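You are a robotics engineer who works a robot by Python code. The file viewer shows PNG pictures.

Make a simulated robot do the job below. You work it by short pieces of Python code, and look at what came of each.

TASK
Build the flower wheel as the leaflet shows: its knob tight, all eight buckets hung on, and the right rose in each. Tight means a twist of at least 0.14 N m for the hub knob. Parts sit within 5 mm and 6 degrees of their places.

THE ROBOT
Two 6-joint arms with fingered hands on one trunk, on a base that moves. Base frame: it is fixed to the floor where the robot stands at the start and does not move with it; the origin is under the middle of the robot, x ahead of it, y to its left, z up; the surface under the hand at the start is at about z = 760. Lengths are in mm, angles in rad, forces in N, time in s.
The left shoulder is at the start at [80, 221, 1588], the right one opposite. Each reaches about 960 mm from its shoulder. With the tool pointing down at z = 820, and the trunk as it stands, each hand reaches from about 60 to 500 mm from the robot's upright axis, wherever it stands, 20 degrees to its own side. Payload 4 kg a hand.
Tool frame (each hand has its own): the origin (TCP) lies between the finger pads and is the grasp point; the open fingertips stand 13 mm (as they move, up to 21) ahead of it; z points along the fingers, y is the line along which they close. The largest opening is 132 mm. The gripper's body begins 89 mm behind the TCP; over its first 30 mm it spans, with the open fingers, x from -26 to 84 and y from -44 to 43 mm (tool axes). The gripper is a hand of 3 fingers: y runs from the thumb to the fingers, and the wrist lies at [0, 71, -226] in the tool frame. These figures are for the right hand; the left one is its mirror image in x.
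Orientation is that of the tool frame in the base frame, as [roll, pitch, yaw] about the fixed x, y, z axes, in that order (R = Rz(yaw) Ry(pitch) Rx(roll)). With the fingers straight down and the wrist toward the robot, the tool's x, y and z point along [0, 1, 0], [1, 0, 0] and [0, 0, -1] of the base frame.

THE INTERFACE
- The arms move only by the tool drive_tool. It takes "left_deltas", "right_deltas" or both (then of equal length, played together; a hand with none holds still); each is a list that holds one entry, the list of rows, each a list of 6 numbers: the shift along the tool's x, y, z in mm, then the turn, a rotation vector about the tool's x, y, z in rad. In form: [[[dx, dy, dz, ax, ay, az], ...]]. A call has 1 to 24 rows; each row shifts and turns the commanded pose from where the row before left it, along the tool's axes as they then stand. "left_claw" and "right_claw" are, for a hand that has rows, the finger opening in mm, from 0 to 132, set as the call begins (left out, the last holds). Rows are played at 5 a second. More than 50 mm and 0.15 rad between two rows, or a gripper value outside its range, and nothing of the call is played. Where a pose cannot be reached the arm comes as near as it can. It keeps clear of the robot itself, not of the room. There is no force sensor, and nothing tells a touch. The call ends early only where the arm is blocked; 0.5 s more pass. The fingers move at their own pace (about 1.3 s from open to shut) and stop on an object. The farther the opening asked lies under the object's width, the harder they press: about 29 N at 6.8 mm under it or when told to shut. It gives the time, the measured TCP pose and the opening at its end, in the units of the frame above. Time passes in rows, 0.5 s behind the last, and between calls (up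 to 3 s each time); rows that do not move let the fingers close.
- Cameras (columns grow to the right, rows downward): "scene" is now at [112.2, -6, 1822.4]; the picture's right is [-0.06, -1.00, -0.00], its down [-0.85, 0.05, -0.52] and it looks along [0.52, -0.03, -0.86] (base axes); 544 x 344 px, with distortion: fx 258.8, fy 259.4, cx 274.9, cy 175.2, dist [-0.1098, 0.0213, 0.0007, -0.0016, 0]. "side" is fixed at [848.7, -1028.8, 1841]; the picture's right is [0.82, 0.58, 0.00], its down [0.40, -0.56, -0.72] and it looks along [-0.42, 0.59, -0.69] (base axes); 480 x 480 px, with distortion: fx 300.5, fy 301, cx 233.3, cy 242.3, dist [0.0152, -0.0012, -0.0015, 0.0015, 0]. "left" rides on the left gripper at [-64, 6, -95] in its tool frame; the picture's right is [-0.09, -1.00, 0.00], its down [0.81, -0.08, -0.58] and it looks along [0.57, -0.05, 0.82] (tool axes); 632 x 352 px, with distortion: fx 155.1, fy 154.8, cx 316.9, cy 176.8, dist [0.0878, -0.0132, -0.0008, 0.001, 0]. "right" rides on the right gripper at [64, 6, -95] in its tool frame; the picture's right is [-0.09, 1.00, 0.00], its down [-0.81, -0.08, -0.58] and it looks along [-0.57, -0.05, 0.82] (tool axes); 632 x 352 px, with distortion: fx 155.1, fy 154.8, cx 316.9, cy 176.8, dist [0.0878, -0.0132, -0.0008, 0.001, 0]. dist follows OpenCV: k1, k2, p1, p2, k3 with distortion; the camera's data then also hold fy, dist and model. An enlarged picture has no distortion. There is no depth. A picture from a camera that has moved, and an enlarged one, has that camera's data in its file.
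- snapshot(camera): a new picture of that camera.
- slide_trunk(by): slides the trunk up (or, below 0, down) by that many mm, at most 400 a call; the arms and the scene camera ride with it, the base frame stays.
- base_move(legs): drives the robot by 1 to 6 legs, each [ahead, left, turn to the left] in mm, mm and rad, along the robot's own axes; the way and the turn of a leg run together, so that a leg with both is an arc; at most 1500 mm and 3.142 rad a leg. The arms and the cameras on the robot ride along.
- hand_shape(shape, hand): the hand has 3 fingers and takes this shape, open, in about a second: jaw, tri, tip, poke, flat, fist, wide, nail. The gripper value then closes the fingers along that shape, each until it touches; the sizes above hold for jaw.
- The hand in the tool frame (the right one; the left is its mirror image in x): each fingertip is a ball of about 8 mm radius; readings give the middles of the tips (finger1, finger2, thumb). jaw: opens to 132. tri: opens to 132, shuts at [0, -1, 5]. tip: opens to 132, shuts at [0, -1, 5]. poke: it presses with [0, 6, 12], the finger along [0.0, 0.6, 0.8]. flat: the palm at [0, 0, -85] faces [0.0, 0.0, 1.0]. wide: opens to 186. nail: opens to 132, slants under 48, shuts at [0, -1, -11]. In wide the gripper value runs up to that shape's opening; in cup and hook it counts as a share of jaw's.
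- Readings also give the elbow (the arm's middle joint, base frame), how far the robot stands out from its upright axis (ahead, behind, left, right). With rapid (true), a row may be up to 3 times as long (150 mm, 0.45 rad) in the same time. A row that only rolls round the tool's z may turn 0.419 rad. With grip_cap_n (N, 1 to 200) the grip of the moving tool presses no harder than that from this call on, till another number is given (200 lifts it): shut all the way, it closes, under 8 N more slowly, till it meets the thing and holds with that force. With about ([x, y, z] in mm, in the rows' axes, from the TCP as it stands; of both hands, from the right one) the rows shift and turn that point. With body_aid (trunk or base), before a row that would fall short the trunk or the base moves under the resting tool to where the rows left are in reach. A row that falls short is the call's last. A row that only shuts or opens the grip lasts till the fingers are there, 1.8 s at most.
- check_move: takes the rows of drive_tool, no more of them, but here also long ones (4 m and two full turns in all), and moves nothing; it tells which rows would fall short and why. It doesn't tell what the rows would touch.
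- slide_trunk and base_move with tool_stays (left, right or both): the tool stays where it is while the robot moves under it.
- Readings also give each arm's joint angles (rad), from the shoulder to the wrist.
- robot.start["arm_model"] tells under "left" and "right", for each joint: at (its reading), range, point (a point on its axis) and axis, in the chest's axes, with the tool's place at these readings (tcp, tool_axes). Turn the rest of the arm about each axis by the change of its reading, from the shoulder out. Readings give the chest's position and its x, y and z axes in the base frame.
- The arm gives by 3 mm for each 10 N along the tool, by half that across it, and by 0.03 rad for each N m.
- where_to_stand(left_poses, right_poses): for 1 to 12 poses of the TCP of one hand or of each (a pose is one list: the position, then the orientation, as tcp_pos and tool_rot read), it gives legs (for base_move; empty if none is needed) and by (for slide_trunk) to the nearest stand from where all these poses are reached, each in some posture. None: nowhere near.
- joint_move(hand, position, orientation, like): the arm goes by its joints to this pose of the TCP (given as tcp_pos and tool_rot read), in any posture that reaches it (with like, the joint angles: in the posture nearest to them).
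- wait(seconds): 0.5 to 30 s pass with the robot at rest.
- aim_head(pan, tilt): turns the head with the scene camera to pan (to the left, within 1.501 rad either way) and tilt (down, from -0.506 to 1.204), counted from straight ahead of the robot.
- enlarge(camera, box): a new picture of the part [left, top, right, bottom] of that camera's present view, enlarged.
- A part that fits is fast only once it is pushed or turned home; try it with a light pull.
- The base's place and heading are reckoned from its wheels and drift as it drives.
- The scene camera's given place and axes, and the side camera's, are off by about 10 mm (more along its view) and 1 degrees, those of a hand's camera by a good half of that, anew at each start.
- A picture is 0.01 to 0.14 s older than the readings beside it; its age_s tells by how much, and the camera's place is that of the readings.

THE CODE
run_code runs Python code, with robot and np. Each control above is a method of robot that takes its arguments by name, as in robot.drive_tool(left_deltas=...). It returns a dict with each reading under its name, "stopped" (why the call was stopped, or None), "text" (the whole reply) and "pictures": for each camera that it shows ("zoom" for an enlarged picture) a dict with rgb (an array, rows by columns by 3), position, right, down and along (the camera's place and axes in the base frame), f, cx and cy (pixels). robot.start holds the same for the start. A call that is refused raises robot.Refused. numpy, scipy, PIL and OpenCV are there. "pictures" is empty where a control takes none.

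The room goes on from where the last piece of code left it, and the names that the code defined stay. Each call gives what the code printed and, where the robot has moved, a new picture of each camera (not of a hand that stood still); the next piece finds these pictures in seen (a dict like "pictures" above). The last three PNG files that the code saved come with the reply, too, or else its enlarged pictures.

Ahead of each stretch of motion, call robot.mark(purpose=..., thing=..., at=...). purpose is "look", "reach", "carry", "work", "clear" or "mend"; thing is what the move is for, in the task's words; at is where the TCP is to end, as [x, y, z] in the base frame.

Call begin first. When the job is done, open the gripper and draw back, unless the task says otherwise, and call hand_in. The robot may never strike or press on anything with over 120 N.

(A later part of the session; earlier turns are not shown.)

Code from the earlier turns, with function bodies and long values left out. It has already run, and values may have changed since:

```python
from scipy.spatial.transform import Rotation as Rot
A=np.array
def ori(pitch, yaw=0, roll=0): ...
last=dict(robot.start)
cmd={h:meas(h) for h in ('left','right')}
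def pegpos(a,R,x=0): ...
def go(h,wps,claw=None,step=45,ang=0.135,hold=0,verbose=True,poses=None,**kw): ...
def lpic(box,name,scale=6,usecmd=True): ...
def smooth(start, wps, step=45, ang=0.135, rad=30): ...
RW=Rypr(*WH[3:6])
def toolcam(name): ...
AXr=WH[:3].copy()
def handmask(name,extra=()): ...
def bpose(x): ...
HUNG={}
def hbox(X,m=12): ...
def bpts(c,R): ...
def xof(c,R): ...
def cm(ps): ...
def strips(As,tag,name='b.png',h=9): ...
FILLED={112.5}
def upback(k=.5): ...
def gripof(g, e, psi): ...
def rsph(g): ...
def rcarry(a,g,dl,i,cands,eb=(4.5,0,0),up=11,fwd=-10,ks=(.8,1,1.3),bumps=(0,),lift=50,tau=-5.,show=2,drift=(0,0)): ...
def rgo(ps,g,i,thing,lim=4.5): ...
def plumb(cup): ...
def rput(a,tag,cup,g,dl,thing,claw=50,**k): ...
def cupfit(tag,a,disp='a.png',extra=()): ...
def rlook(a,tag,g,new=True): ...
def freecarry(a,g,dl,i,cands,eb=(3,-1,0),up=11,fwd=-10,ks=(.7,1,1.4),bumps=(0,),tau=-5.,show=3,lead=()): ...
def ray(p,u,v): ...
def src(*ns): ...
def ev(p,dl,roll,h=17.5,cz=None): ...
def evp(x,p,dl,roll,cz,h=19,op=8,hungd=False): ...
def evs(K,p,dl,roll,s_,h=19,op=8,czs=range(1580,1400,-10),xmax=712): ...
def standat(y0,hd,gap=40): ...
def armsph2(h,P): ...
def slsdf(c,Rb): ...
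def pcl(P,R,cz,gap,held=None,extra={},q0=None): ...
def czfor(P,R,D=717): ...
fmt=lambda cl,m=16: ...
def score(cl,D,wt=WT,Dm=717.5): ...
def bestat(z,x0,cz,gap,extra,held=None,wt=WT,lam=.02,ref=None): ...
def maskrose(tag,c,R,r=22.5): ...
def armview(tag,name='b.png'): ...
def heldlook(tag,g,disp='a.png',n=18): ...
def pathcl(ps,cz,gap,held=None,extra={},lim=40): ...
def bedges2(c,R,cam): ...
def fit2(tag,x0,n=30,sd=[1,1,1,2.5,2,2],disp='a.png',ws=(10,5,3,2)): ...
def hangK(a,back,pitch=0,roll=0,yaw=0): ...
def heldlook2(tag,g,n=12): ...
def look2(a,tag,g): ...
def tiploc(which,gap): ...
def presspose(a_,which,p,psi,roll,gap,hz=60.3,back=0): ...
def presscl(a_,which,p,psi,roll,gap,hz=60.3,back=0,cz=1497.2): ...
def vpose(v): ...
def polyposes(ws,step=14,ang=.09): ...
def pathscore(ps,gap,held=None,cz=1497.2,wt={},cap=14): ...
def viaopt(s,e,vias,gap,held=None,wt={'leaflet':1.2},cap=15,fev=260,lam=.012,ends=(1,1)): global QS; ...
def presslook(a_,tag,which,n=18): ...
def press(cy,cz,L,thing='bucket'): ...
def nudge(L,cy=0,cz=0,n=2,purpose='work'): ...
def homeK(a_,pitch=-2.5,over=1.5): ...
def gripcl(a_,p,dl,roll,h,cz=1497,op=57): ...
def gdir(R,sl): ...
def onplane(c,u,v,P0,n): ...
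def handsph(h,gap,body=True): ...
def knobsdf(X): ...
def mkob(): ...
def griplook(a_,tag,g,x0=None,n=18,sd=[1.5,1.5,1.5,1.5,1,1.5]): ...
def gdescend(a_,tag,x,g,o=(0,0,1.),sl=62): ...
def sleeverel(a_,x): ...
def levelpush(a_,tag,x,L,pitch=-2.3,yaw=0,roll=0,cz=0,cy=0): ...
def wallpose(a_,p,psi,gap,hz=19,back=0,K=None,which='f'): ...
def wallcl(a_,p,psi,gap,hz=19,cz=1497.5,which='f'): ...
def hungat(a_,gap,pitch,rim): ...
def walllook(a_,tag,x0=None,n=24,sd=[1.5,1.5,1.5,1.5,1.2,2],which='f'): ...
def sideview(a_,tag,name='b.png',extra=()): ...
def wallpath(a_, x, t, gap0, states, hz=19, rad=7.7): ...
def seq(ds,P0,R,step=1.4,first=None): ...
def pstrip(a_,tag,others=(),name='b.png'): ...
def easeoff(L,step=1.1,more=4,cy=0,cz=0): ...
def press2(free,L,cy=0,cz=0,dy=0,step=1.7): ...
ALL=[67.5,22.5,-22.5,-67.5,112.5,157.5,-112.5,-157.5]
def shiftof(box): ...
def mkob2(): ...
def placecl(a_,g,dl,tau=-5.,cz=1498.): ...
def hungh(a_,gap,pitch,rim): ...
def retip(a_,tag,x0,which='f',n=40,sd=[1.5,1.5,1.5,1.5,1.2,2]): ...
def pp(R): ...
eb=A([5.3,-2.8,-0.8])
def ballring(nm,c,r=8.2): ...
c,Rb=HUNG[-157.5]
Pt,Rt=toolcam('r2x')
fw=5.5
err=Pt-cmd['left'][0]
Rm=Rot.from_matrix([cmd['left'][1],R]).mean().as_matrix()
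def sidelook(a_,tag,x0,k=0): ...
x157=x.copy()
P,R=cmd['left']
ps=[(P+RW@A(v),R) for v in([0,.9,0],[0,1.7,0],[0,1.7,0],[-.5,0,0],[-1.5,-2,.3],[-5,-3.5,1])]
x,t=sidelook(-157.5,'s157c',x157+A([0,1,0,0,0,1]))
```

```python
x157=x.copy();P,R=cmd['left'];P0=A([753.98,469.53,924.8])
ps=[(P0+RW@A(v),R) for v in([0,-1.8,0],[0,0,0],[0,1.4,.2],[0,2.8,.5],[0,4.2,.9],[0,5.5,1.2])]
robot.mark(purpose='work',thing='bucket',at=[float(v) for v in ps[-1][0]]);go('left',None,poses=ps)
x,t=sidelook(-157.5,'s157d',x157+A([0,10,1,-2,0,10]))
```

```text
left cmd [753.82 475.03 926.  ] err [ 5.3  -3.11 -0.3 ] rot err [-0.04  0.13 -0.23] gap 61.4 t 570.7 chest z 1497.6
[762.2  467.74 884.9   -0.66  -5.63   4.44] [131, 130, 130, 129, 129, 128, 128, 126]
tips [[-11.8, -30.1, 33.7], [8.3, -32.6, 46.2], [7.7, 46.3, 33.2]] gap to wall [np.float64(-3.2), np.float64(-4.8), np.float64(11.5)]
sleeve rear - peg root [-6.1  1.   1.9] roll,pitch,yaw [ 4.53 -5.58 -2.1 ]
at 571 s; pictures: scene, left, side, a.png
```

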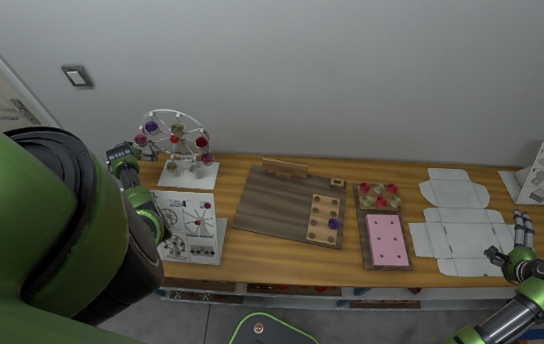

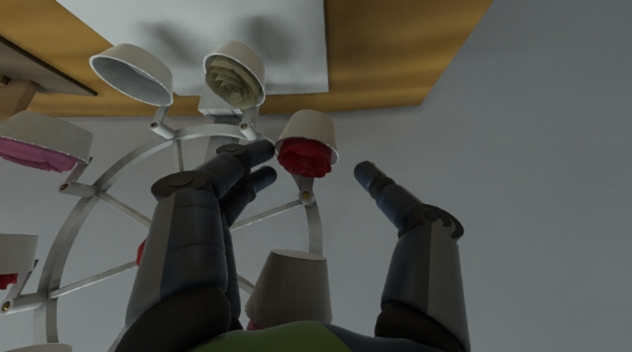

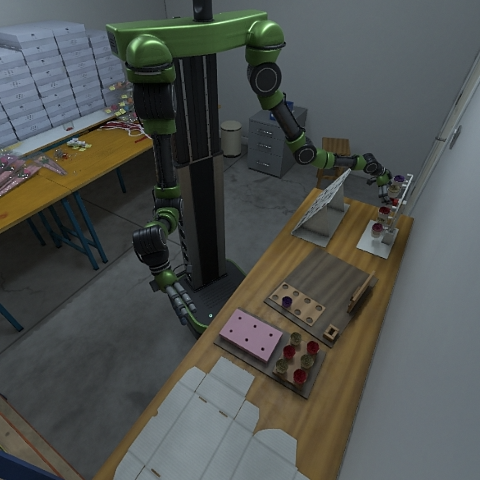

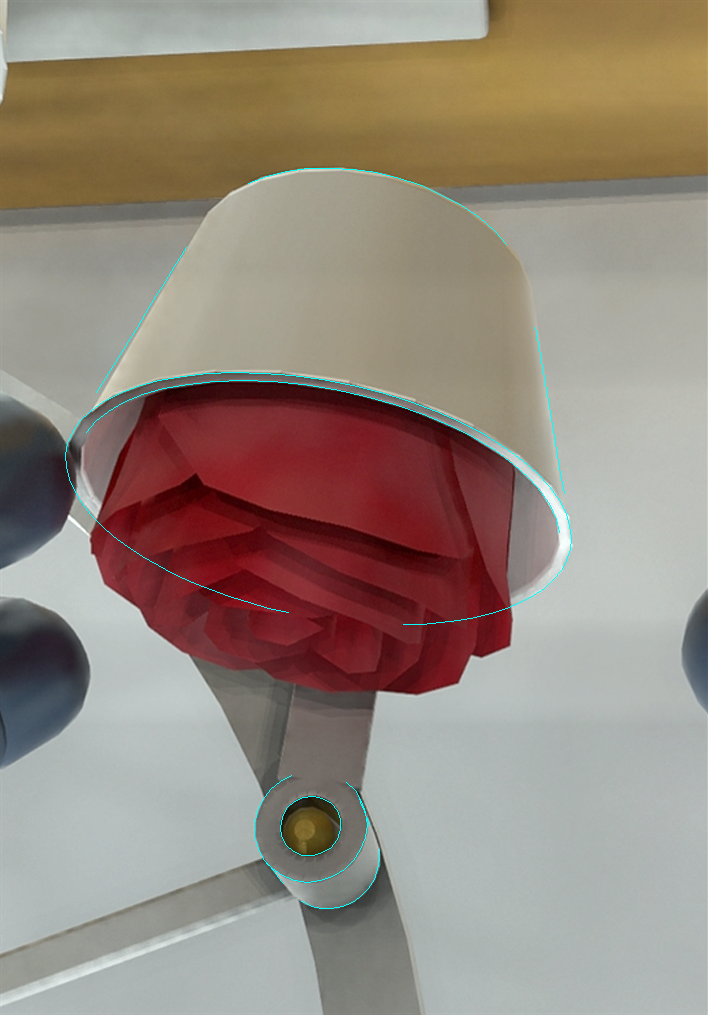

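```python
x157d=x.copy();P,R=cmd['left']
ps=[(P+RW@A(v),R) for v in([0.3,1.3,-1.5],[0.3,1.3,-1.5],[0.2,-0.4,-1.3],[0,-2.1,-1.2],[0,-3.8,-1.2],[0,-5.5,-1.2],[-.5,-7.2,-1],[-4,-8.8,0])]
robot.mark(purpose='work',thing='bucket',at=[float(v) for v in ps[-1][0]]);go('left',None,poses=ps)
x,t=sidelook(-157.5,'s157e',x157+A([0,2,0,0,0,2]))
```

```text
left cmd [750.08 466.12 926.  ] err [ 5.68 -5.88 -2.  ] rot err [-0.04  0.13 -0.23] gap 61.4 t 572.8 chest z 1497.6
[762.07 463.95 884.44   0.04  -5.9    1.07] [138, 137, 137, 137, 137, 137, 136, 136]
tips [[-15.9, -37.8, 32.2], [4.2, -41.2, 44.4], [4.6, 38.3, 35.9]] gap to wall [np.float64(5.8), np.float64(3.4), np.float64(2.5)]
sleeve rear - peg root [-6.5  0.9  1.7] roll,pitch,yaw [ 1.2  -5.87 -1.56]
at 573 s; pictures: scene, left, side, a.png
```

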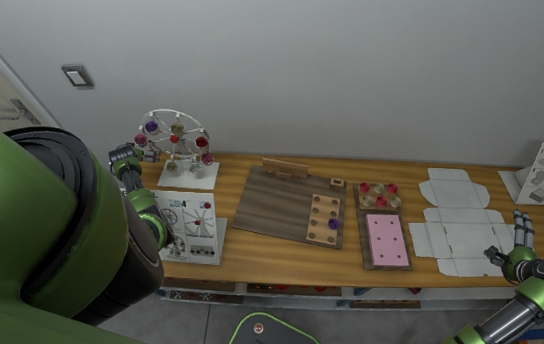

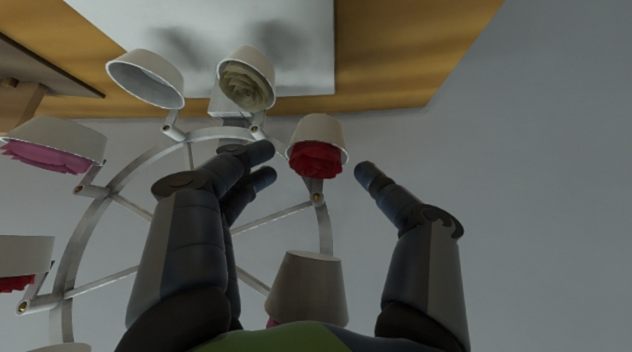

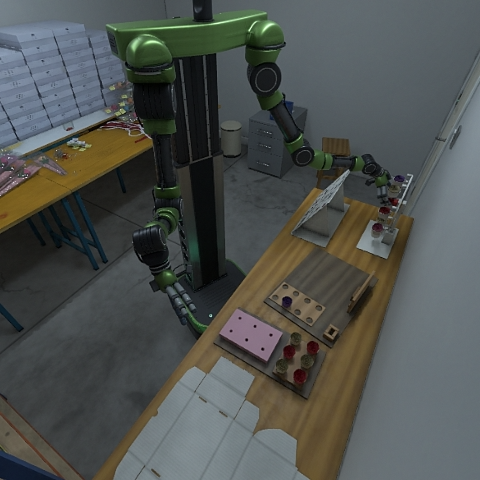

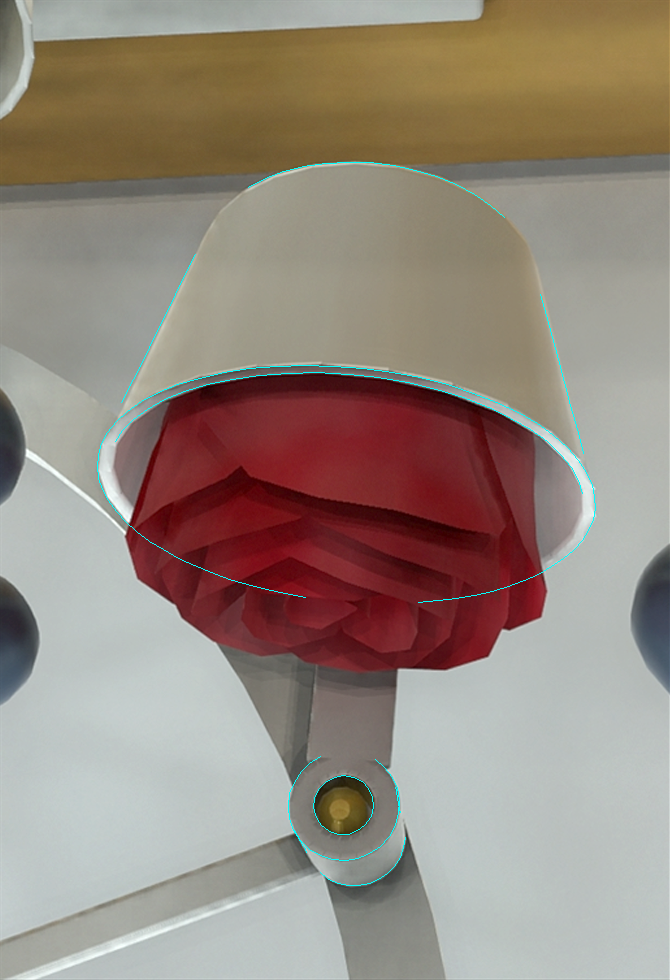

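```python
HUNG[-157.5]=bpose(x);mkob2()
Pt,Rt=toolcam('s157e');err=Pt-cmd['left'][0];print(err, xof(*HUNG[-112.5]))
Pp,Rp=presspose(-112.5,'t',52,9,90,30,64.5,6);print(Pp)
W1=(Pt+RW@A([-44,1.5,10]),Rt)
p1=[(Pt+RW@A([-14,1.5,3.5]),Rt),W1]
print(pathcl(polyposes([(Pt,Rt)]+p1,3,.05),1497.6,61,lim=30))
ws=viaopt(W1,(Pp,Rp),[[712,400,925,51,0,90],[735,368,892,52,8,90]],34,fev=300)
```

```text
[ 4.41 -3.33 -1.05] [765.35 391.72 814.01   3.68  -5.94   0.59]
[770.51 367.62 883.02]
({'h-157.5': (6.7, 0), 'h157.5': (21.2, 0)}, 664, np.float64(0.0), array([-0.6 , -0.52]))
[[707.0, 406.0, 916.0, 51.0, -0.0, 88.0], [747.0, 379.0, 897.0, 52.0, 4.0, 88.0]] ({'leaflet': (18.1, 13), 'wheel': (16.7, 17), 'h-157.5': (14.7, 2), 'h-112.5': (13.0, 17)}, 654, np.float64(0.0), array([-0.76, -0.61]))
at 573 s; pictures: none, as the robot has not moved
```

```python
p1=[(Pt+RW@A([-12,1.5,3.5]),Rt),(Pt+RW@A([-34,0.5,9]),Rt),(Pt+RW@A([-49,-14,7]),ori(50,-6.5,90))]
p2=smooth(p1[-1],[vpose([706,406,916,51,0,90]),vpose([745,374,893,52,6,90]),(Pp,Rp)],step=26,rad=14)
r1=pathcl(polyposes([(Pt,Rt)]+p1,3,.05),1497.6,61,lim=30);r2=pathcl(polyposes([p1[-1]]+p2[:2],4,.05),1497.6,61,lim=30);r3=pathcl(polyposes([p1[-1]]+p2,4,.05),1497.6,30,lim=30)
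print(r1,r2,r3,len(p2),sep='\n')
assert min(v[0] for v in r1[0].values())>5 and min(v[0] for v in r2[0].values())>9 and min(v[0] for v in r3[0].values())>9
eb=A([5,-2.8,-1.2]);p1=[(P-err,R) for P,R in p1];p2=[(P-eb,R) for P,R in p2]
assert 'every row' in cm(p1+p2)
robot.mark(purpose='clear',thing='red rose',at=[float(v) for v in p1[-1][0]]);go('left',None,poses=p1)
robot.mark(purpose='reach',thing='bucket',at=[float(v) for v in p2[-1][0]]);go('left',None,poses=p2,claw=30)
x,t=walllook(-112.5,'wm112a',which='t',n=40)
pstrip(-112.5,'pm112a',others=(-157.5,-67.5))
```

```text
({'h-157.5': (6.7, 0), 'h157.5': (20.9, 0)}, 664, np.float64(0.0), array([-0.61, -0.51]))
({'leaflet': (17.9, 12), 'leafstand': (22.6, 12), 'h-157.5': (14.2, 9)}, 622, np.float64(0.0), array([-0.68, -0.62]))
({'leaflet': (12.9, 24), 'leafstand': (22.6, 12), 'wheel': (9.5, 33), 'post': (22.3, 33), 'h-157.5': (17.8, 1), 'h-112.5': (6.4, 33)}, 660, np.float64(0.0), array([-0.76, -0.62]))
5
Traceback (most recent call last):
  File "code441", line 5, in <module>
    assert min(v[0] for v in r1[0].values())>5 and min(v[0] for v in r2[0].values())>9 and min(v[0] for v in r3[0].values())>9
           ^^^^^^^^^^^^^^^^^^^^^^^^^^^^^^^^^^^^^^^^^^^^^^^^^^^^^^^^^^^^^^^^^^^^^^^^^^^^^^^^^^^^^^^^^^^^^^^^^^^^^^^^^^^^^^^^^^^
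AssertionError
at 573 s; pictures: none, as the robot has not moved
```

```python
p1=[(Pt+RW@A([-12,1.5,3.5]),Rt),(Pt+RW@A([-34,0.5,9]),Rt),(Pt+RW@A([-48,-14,7]),ori(51,-6.5,90))]
p2=smooth(p1[-1],[vpose([709,404,921,53,0,90]),vpose([749,374,897,53,6,90]),(Pp,Rp)],step=24,rad=14)
r1=pathcl(polyposes([(Pt,Rt)]+p1,3,.05),1497.6,61,lim=30);r2=pathcl(polyposes([p1[-1]]+p2[:2],4,.05),1497.6,61,lim=30);r3=pathcl(polyposes([p1[-1]]+p2,4,.05)[:-2],1497.6,30,lim=30)
print(r1,r2,r3,len(p2),sep='\n')
assert min(v[0] for v in r1[0].values())>5 and min(v[0] for v in r2[0].values())>9 and min(v[0] for v in r3[0].values())>9 and r3[0]['leaflet'][0]>14
eb=A([5,-2.8,-1.2]);p1=[(P-err,R) for P,R in p1];p2=[(P-eb,R) for P,R in p2]
assert 'every row' in cm(p1+p2)
robot.mark(purpose='clear',thing='red rose',at=[float(v) for v in p1[-1][0]]);go('left',None,poses=p1)
robot.mark(purpose='reach',thing='bucket',at=[float(v) for v in p2[-1][0]]);go('left',None,poses=p2,claw=30)
x,t=walllook(-112.5,'wm112a',which='t',n=40)
pstrip(-112.5,'pm112a',others=(-157.5,-67.5))
```

```text
({'h-157.5': (6.7, 0), 'h157.5': (20.9, 0)}, 664, np.float64(0.0), array([-0.63, -0.51]))
({'leaflet': (29.8, 11), 'h-157.5': (14.5, 9)}, 622, np.float64(0.0), array([-0.71, -0.63]))
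({'leaflet': (19.5, 27), 'wheel': (16.0, 32), 'post': (28.2, 32), 'h-157.5': (16.7, 2), 'h-112.5': (12.5, 32)}, 655, np.float64(0.0), array([-0.76, -0.63]))
6
every row is in reach
left fingertips at the last pose, as now bent (base frame): [[768.0, 331.0, 871.0], [787.0, 334.0, 885.0], [764.0, 410.0, 879.0]]
left cmd [702.5  450.74 933.  ] err [ 6.69 -4.16 -1.6 ] rot err [ 0.09 -0.2   0.17] gap 61.4 t 573.9 chest z 1497.6
left cmd [765.51 370.42 884.22] err [ 7.68 -2.48 -0.32] rot err [-0.06 -0.11 -0.13] gap 29.9 t 575.7 chest z 1497.6
[765.72 394.94 813.27   3.24  -6.65   4.09] [89, 89, 89, 89, 89, 88, 88, 88]
moved [ 0.4  3.2 -0.7 -0.4 -0.7  3.5] tip [11.3  1.1 67.7] gap to wall -32.0 tool err [ 5.8 -1.8 -0.1]
sleeve rear - peg root [-5.4  1.3  1.2] roll,pitch,yaw [ 4.41 -6.45  1.82]
at 576 s; pictures: scene, left, side, a.png, b.png
```

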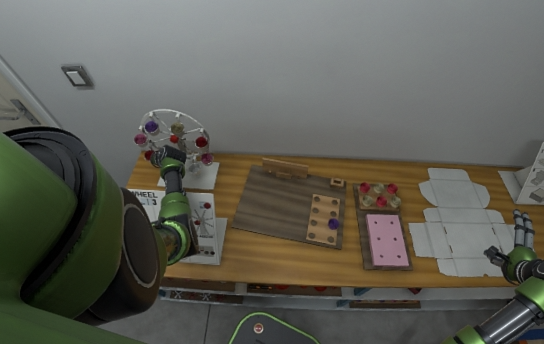

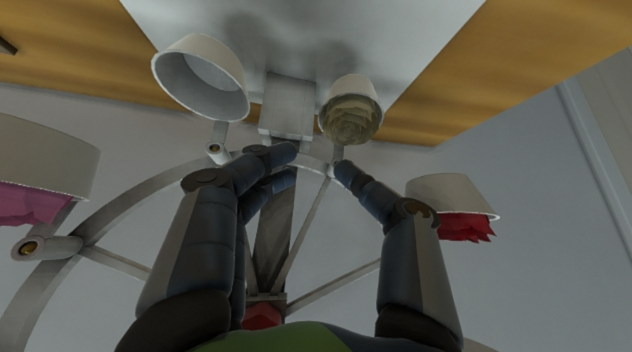

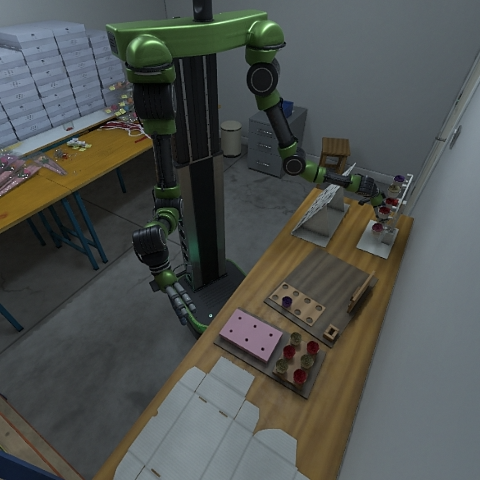

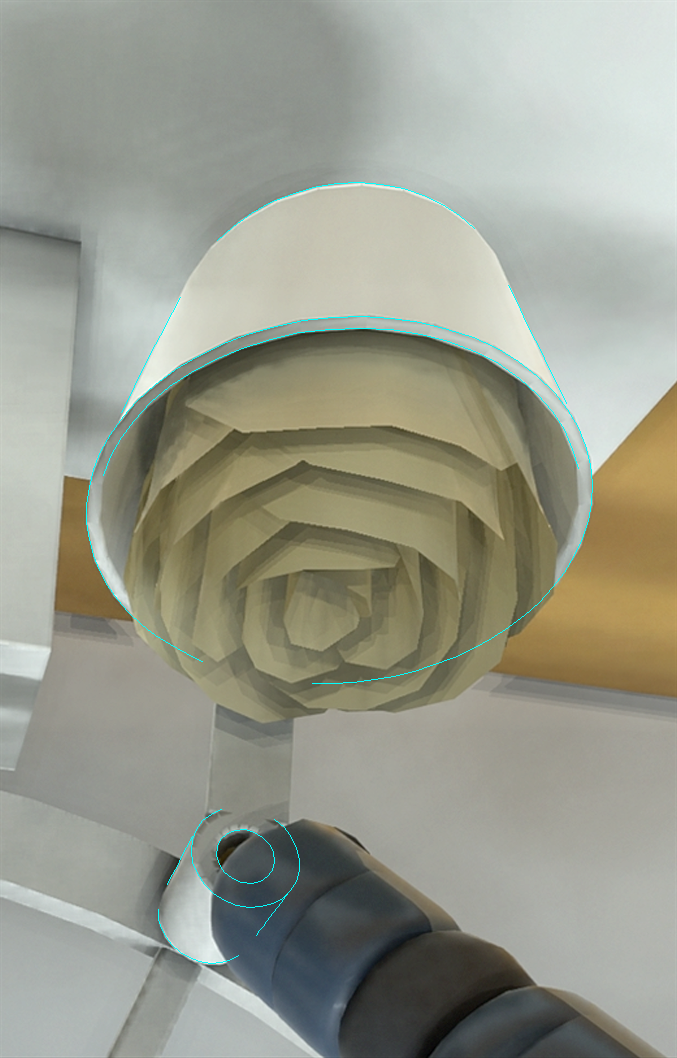

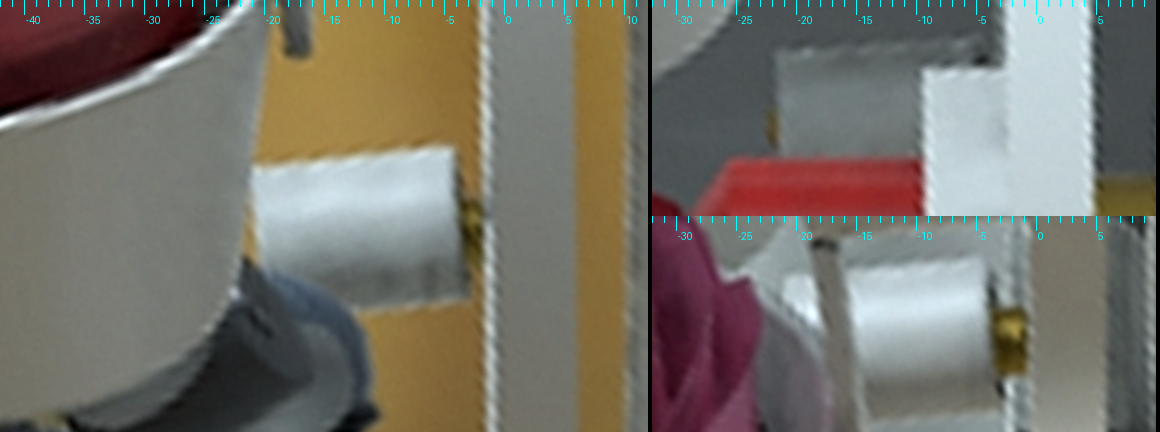

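```python
xm=x.copy();HUNG[-112.5]=bpose(x)
press2(5.7,10.0,cy=-0.8,cz=-2.8,dy=0.8)
x,t=walllook(-112.5,'wm112b',x0=xm+A([3,-1,0,0,1,-1]),which='t',n=40)
pstrip(-112.5,'pm112b',others=(-157.5,-67.5))
```

```text
left cmd [775.5  370.71 881.43] err [ 5.68 -3.21 -2.13] rot err [-0.07  0.   -0.01] gap 28.9 t 577.2 chest z 1497.6
[771.71 391.71 813.48   1.26  -5.14  -2.47] [33, 33, 33, 33, 32, 32, 31, 31]
moved [ 3.  -2.2  0.2 -2.   0.5 -5.6] tip [13.4 -1.6 62.7] gap to wall -28.8 tool err [ 4.5 -2.3 -1.1]
sleeve rear - peg root [1.9 2.9 0.5] roll,pitch,yaw [-2.29 -5.18 -0.51]
at 577 s; pictures: scene, left, side, a.png, b.png
```

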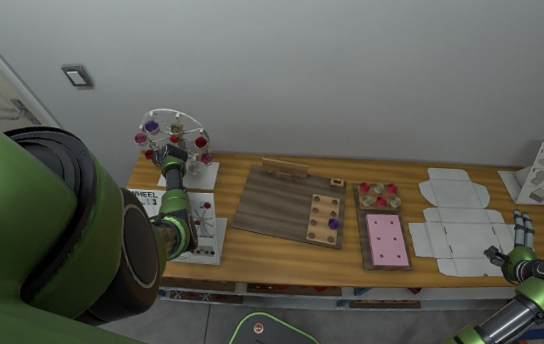

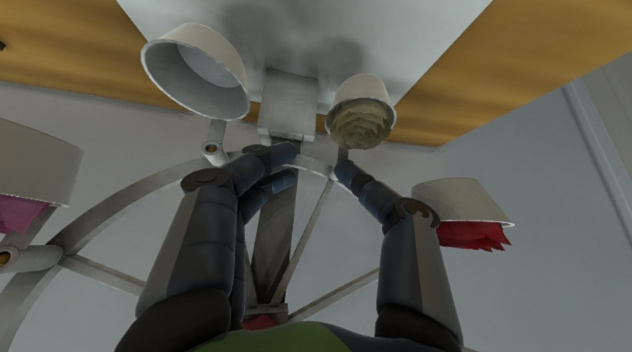

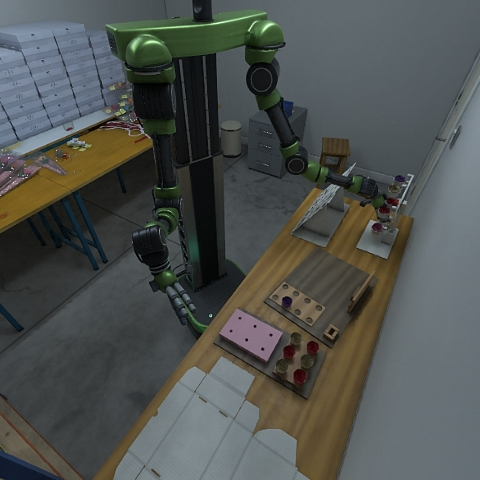

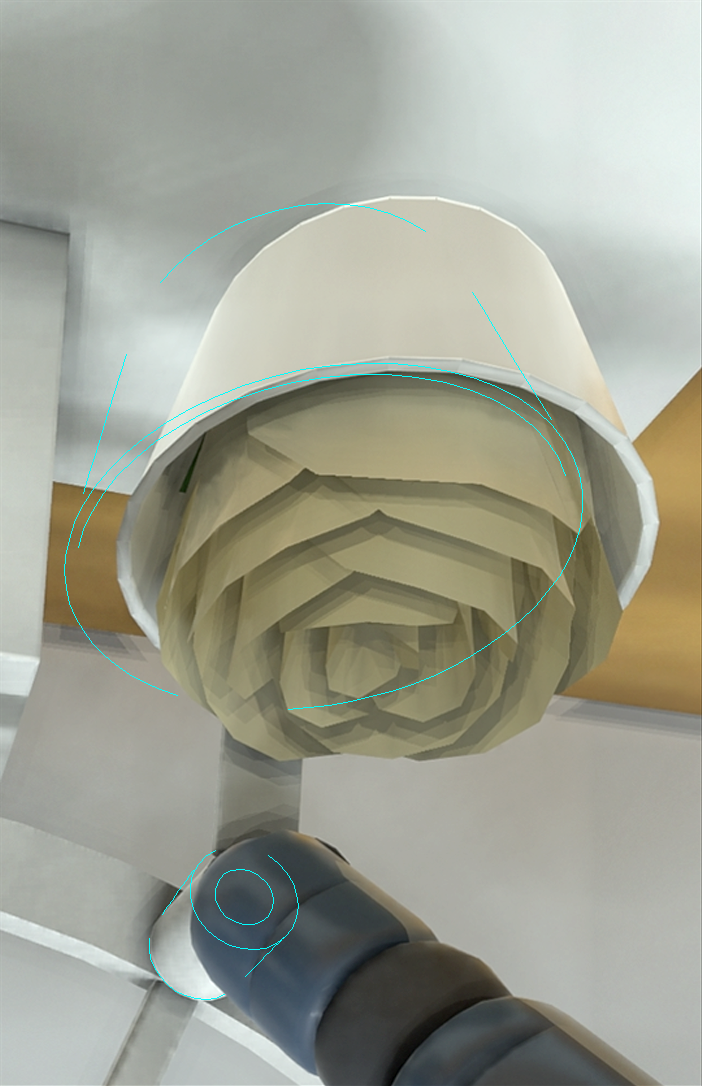

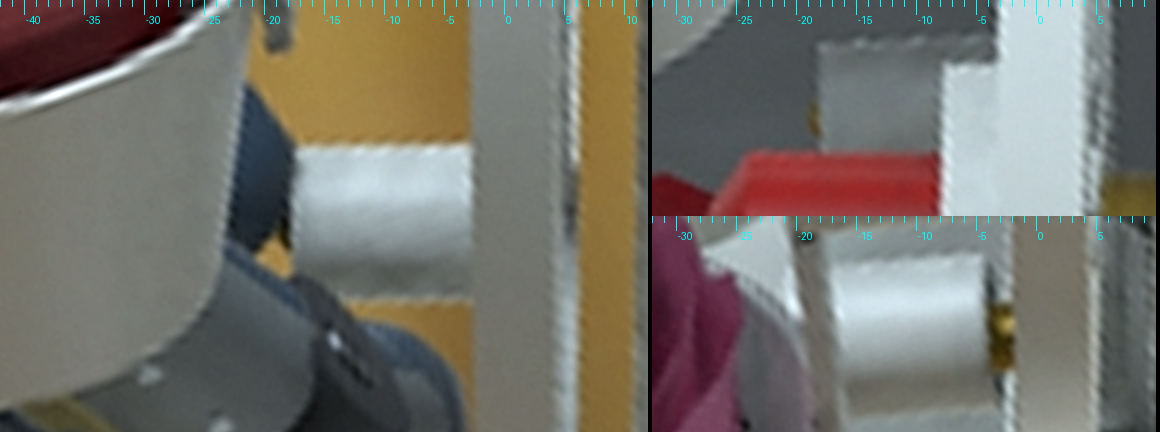

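```python
x,t=retip(-112.5,'wm112b',xm+A([-2,0.5,1.5,1.5,5,0]),which='t',n=50,sd=[2,2,2,2,1.5,2.5])
```

```text
[765.79 398.77 816.44  -2.04  -1.86   3.62] [55, 55, 54, 53, 52, 51, 49, 48]
tip [15.8 -1.5 60.5]
sleeve rear - peg root [-0.9  2.   1.2] roll,pitch,yaw [ 3.66 -1.85 -3.64]
at 577 s; pictures: a.png
```

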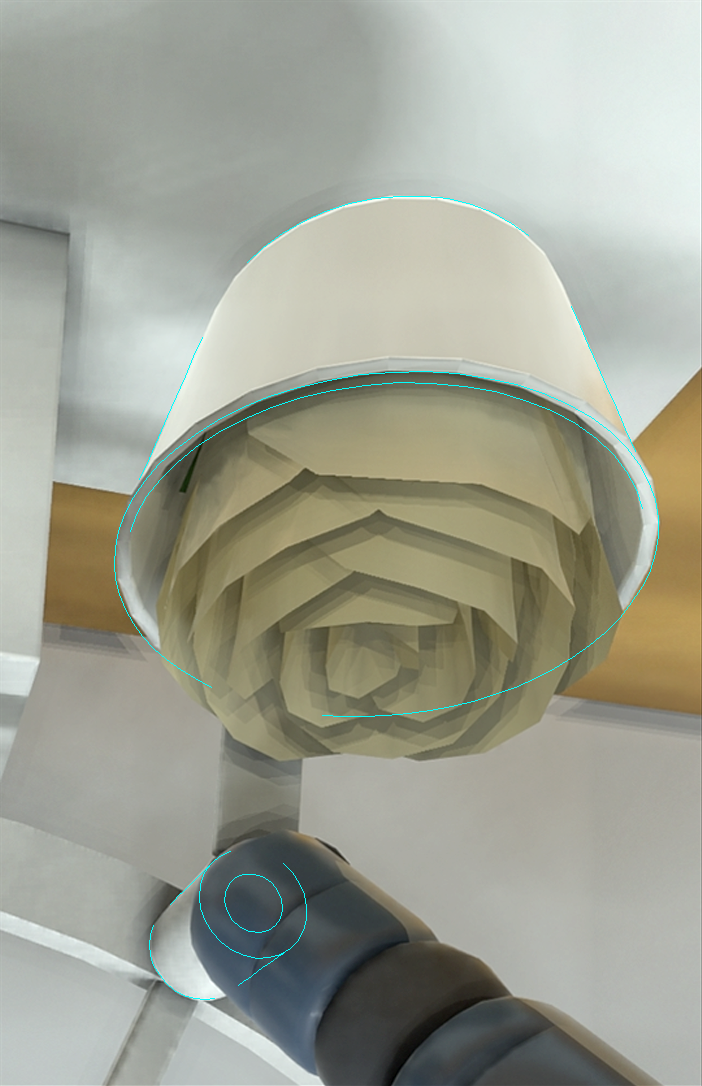

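```python
x,t=retip(-112.5,'wm112b',x+A([-1.2,-1,-1,2.5,0.5,0.5]),which='t',n=60,sd=[1.5,1.5,1.5,2,1.5,1.5])
```

```text
[766.65 399.24 815.69  -1.95  -3.22   4.41] [76, 76, 76, 75, 74, 74, 74, 74]
tip [16.4 -1.1 60.9]
sleeve rear - peg root [-1.4  1.9  1.4] roll,pitch,yaw [ 4.44 -3.22 -3.48]
at 577 s; pictures: a.png
```

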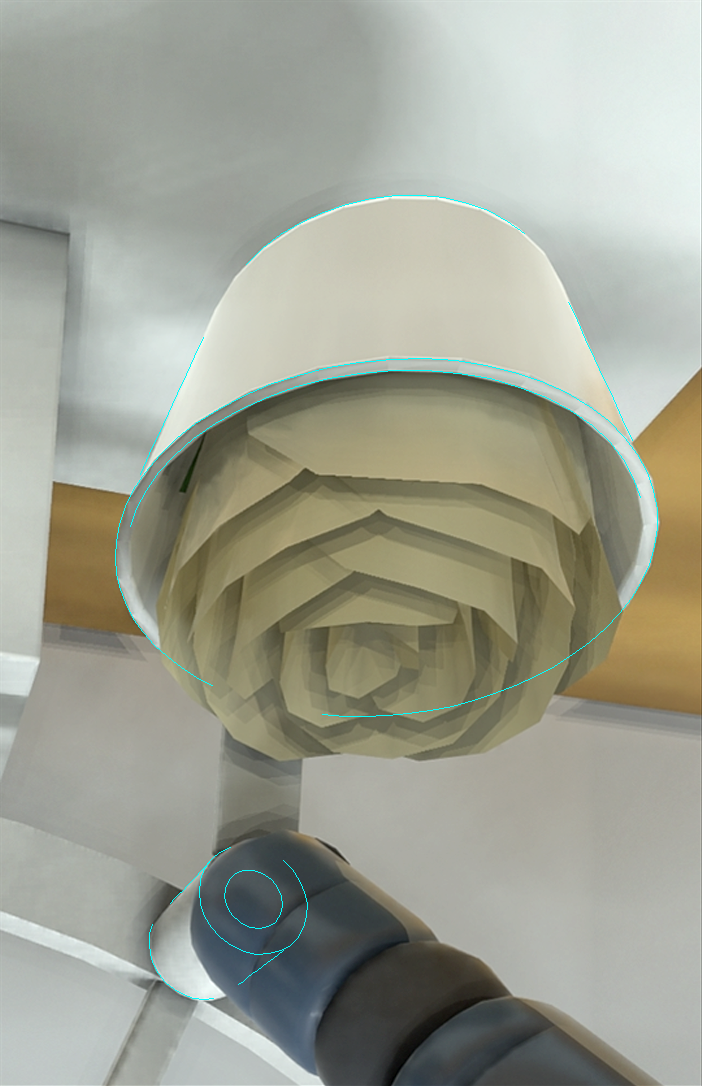

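```python
xm=x.copy()
nudge(-1.3,cy=0.7,cz=0.3,n=2,purpose='clear')
x,t=walllook(-112.5,'wm112c',x0=xm+A([0,-2,-0.5,0.5,-0.7,-2]),which='t',n=60,sd=[1.5,1.5,1.5,2,1.5,2])
```

```text
left cmd [774.18 371.37 881.73] err [ 5.29 -5.26 -1.83] rot err [-0.03  0.01 -0.21] gap 31.1 t 578.3 chest z 1496.7
[764.76 400.74 815.92  -1.45  -2.36   6.56] [78, 78, 78, 77, 77, 77, 76, 76]
moved [-1.9  3.5  0.7 -0.   1.6  4.2] tip [16.  -2.  62.8] gap to wall -26.2 tool err [ 4.3 -3.7 -0.8]
sleeve rear - peg root [-2.4  1.7  0.8] roll,pitch,yaw [ 6.61 -2.33 -2.97]
at 578 s; pictures: scene, side, a.png
```

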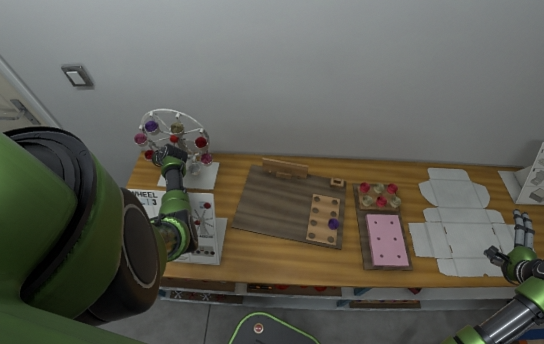

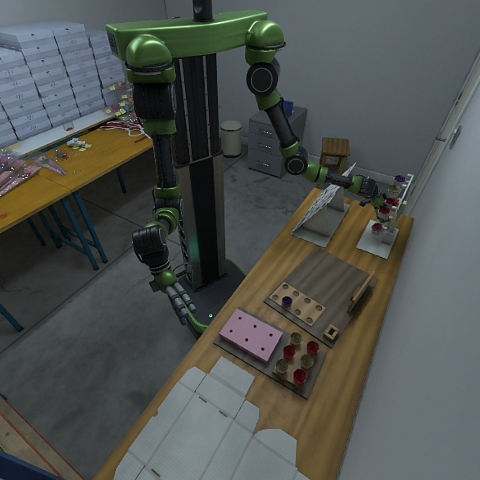

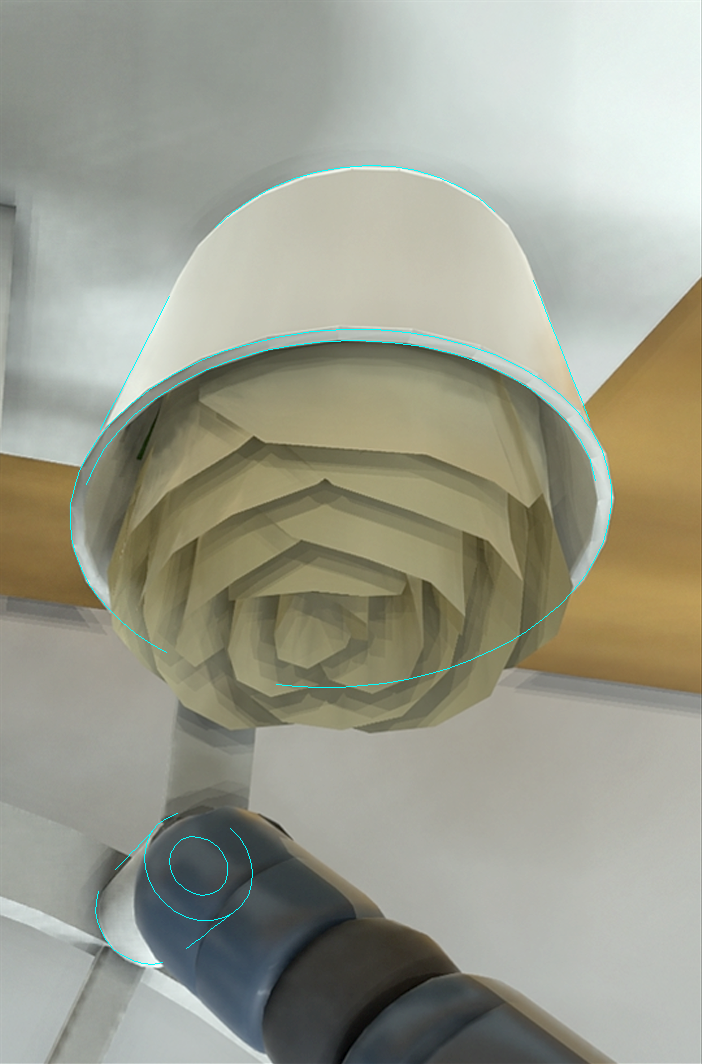

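```python
xm=x.copy()
nudge(0,cy=1.9,cz=0,n=3)
x,t=walllook(-112.5,'wm112d',x0=xm+A([0,-4.5,-0.3,0,0,-5]),which='t',n=70,sd=[1.5,2,1.5,2,1.5,2.5])
```

```text
left cmd [774.13 373.27 881.72] err [ 4.06 -5.25 -0.82] rot err [-0.03  0.01 -0.21] gap 28.4 t 579.3 chest z 1496.7
[765.63 398.97 816.11  -4.42  -3.06   3.92] [80, 79, 79, 79, 78, 78, 77, 77]
moved [ 0.9  2.7  0.5 -3.  -0.7  2.4] tip [15.4  0.1 61.1] gap to wall -26.4 tool err [ 4.  -3.3 -0.2]
sleeve rear - peg root [-2.5  0.4  1.7] roll,pitch,yaw [ 3.89 -3.14 -5.97]
at 579 s; pictures: scene, side, a.png
```

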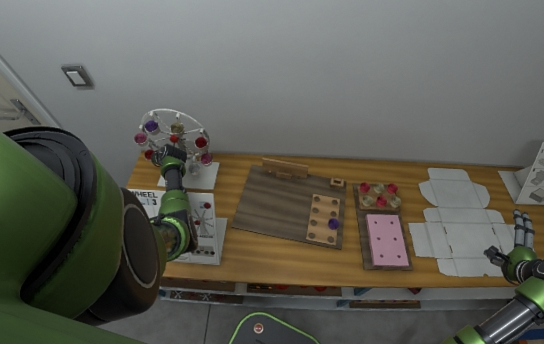

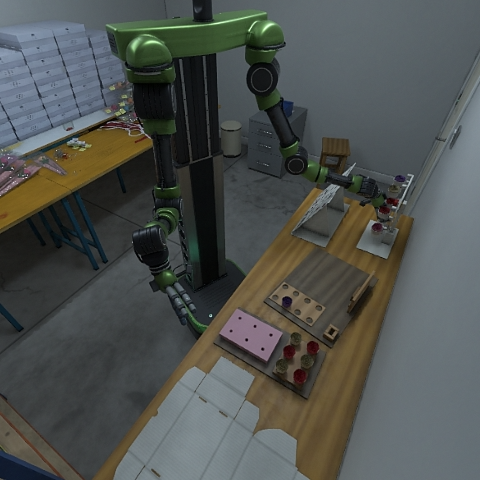

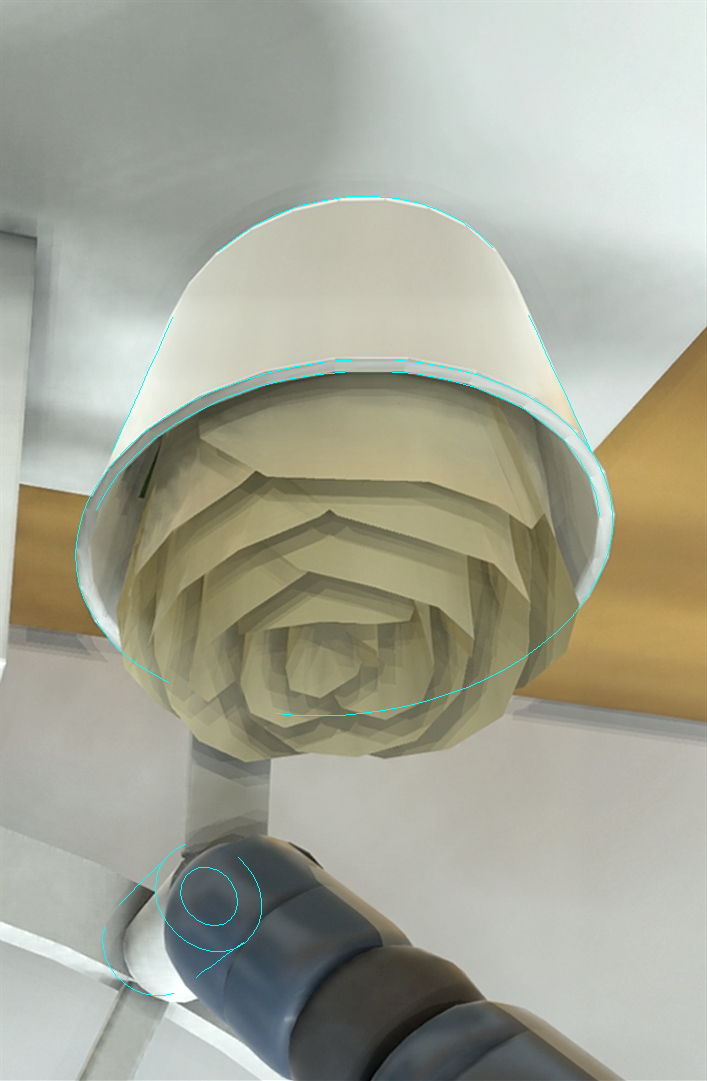

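```python
xm=x.copy()
nudge(0.4,cy=1.8,cz=0,n=3)
x,t=walllook(-112.5,'wm112e',x0=A([766,397,815.8,-1.5,-3,2]),which='t',n=70,sd=[1.5,2,1.5,1,1.5,2.5])
```

```text
left cmd [774.48 375.08 881.72] err [ 6.33 -3.98 -2.52] rot err [-0.03  0.01 -0.21] gap 31.3 t 580.4 chest z 1496.7
[765.61 395.99 816.39  -0.67  -2.72  -1.37] [82, 81, 81, 81, 81, 80, 80, 80]
moved [-0.4 -1.   0.6  0.8  0.3 -3.4] tip [14.9 -1.1 61.6] gap to wall -27.1 tool err [ 4.9 -3.  -1.1]
sleeve rear - peg root [-1.7  5.   1.9] roll,pitch,yaw [-1.3  -2.72 -2.36]
at 581 s; pictures: scene, side, a.png
```

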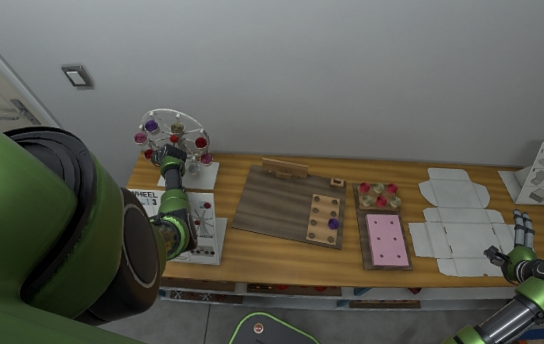

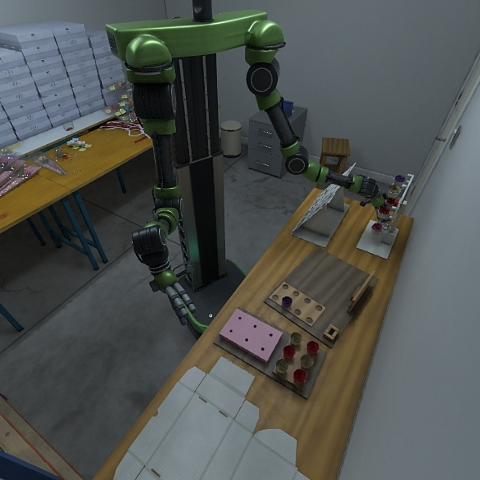

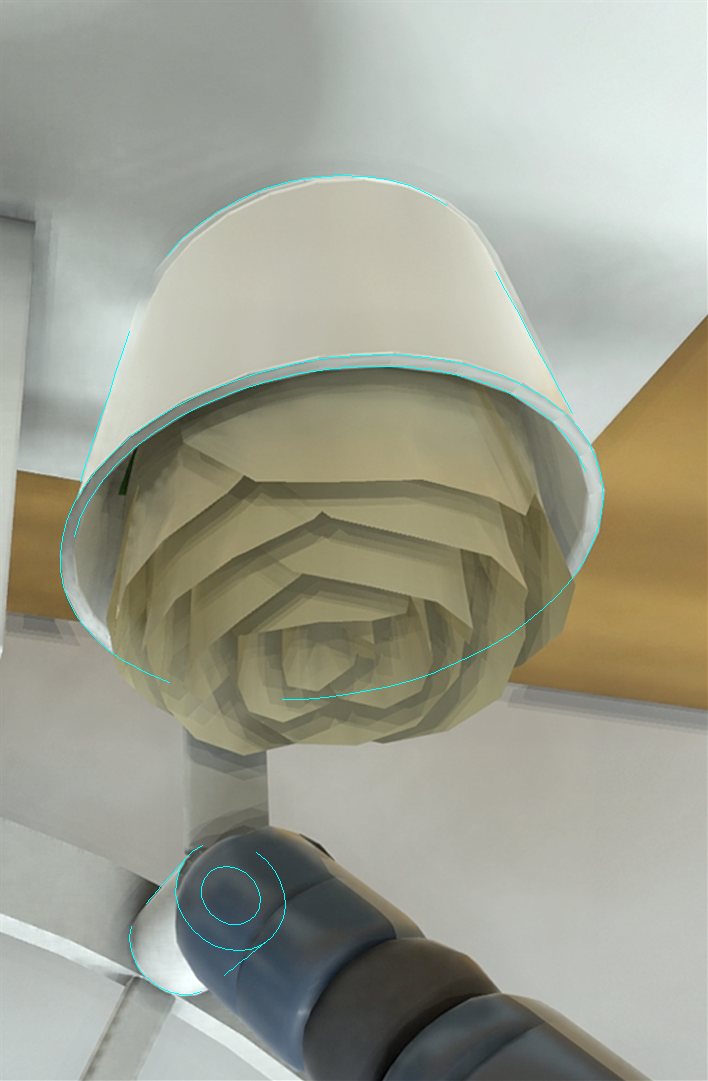

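```python
xm=x.copy()
easeoff(6.5,cy=-1.0,cz=0)
x,t=walllook(-112.5,'wm112f',x0=A([766,393,814,2,-6,0]),which='t',n=70,sd=[1.5,2,1.5,1.5,1.2,2.5])
strips(ALL,'sC','b.png')
```

```text
left cmd [764.01 373.78 881.72] err [ 5.88 -5.22 -0.12] rot err [-0.03  0.01 -0.21] gap 29.4 t 582.7 chest z 1496.7
[765.84 389.98 814.11   0.51  -5.73  -2.66] [102, 101, 101, 101, 101, 101, 101, 101]
moved [-0.2 -3.   0.1 -1.5  0.3 -2.7] tip [ 8.2  1.4 63.9] gap to wall -34.2 tool err [ 4.7 -3.7 -0.2]
sleeve rear - peg root [-4.6  1.1  1.5] roll,pitch,yaw [-2.51 -5.76 -1.28]
at 583 s; pictures: scene, left, side, a.png, b.png
```

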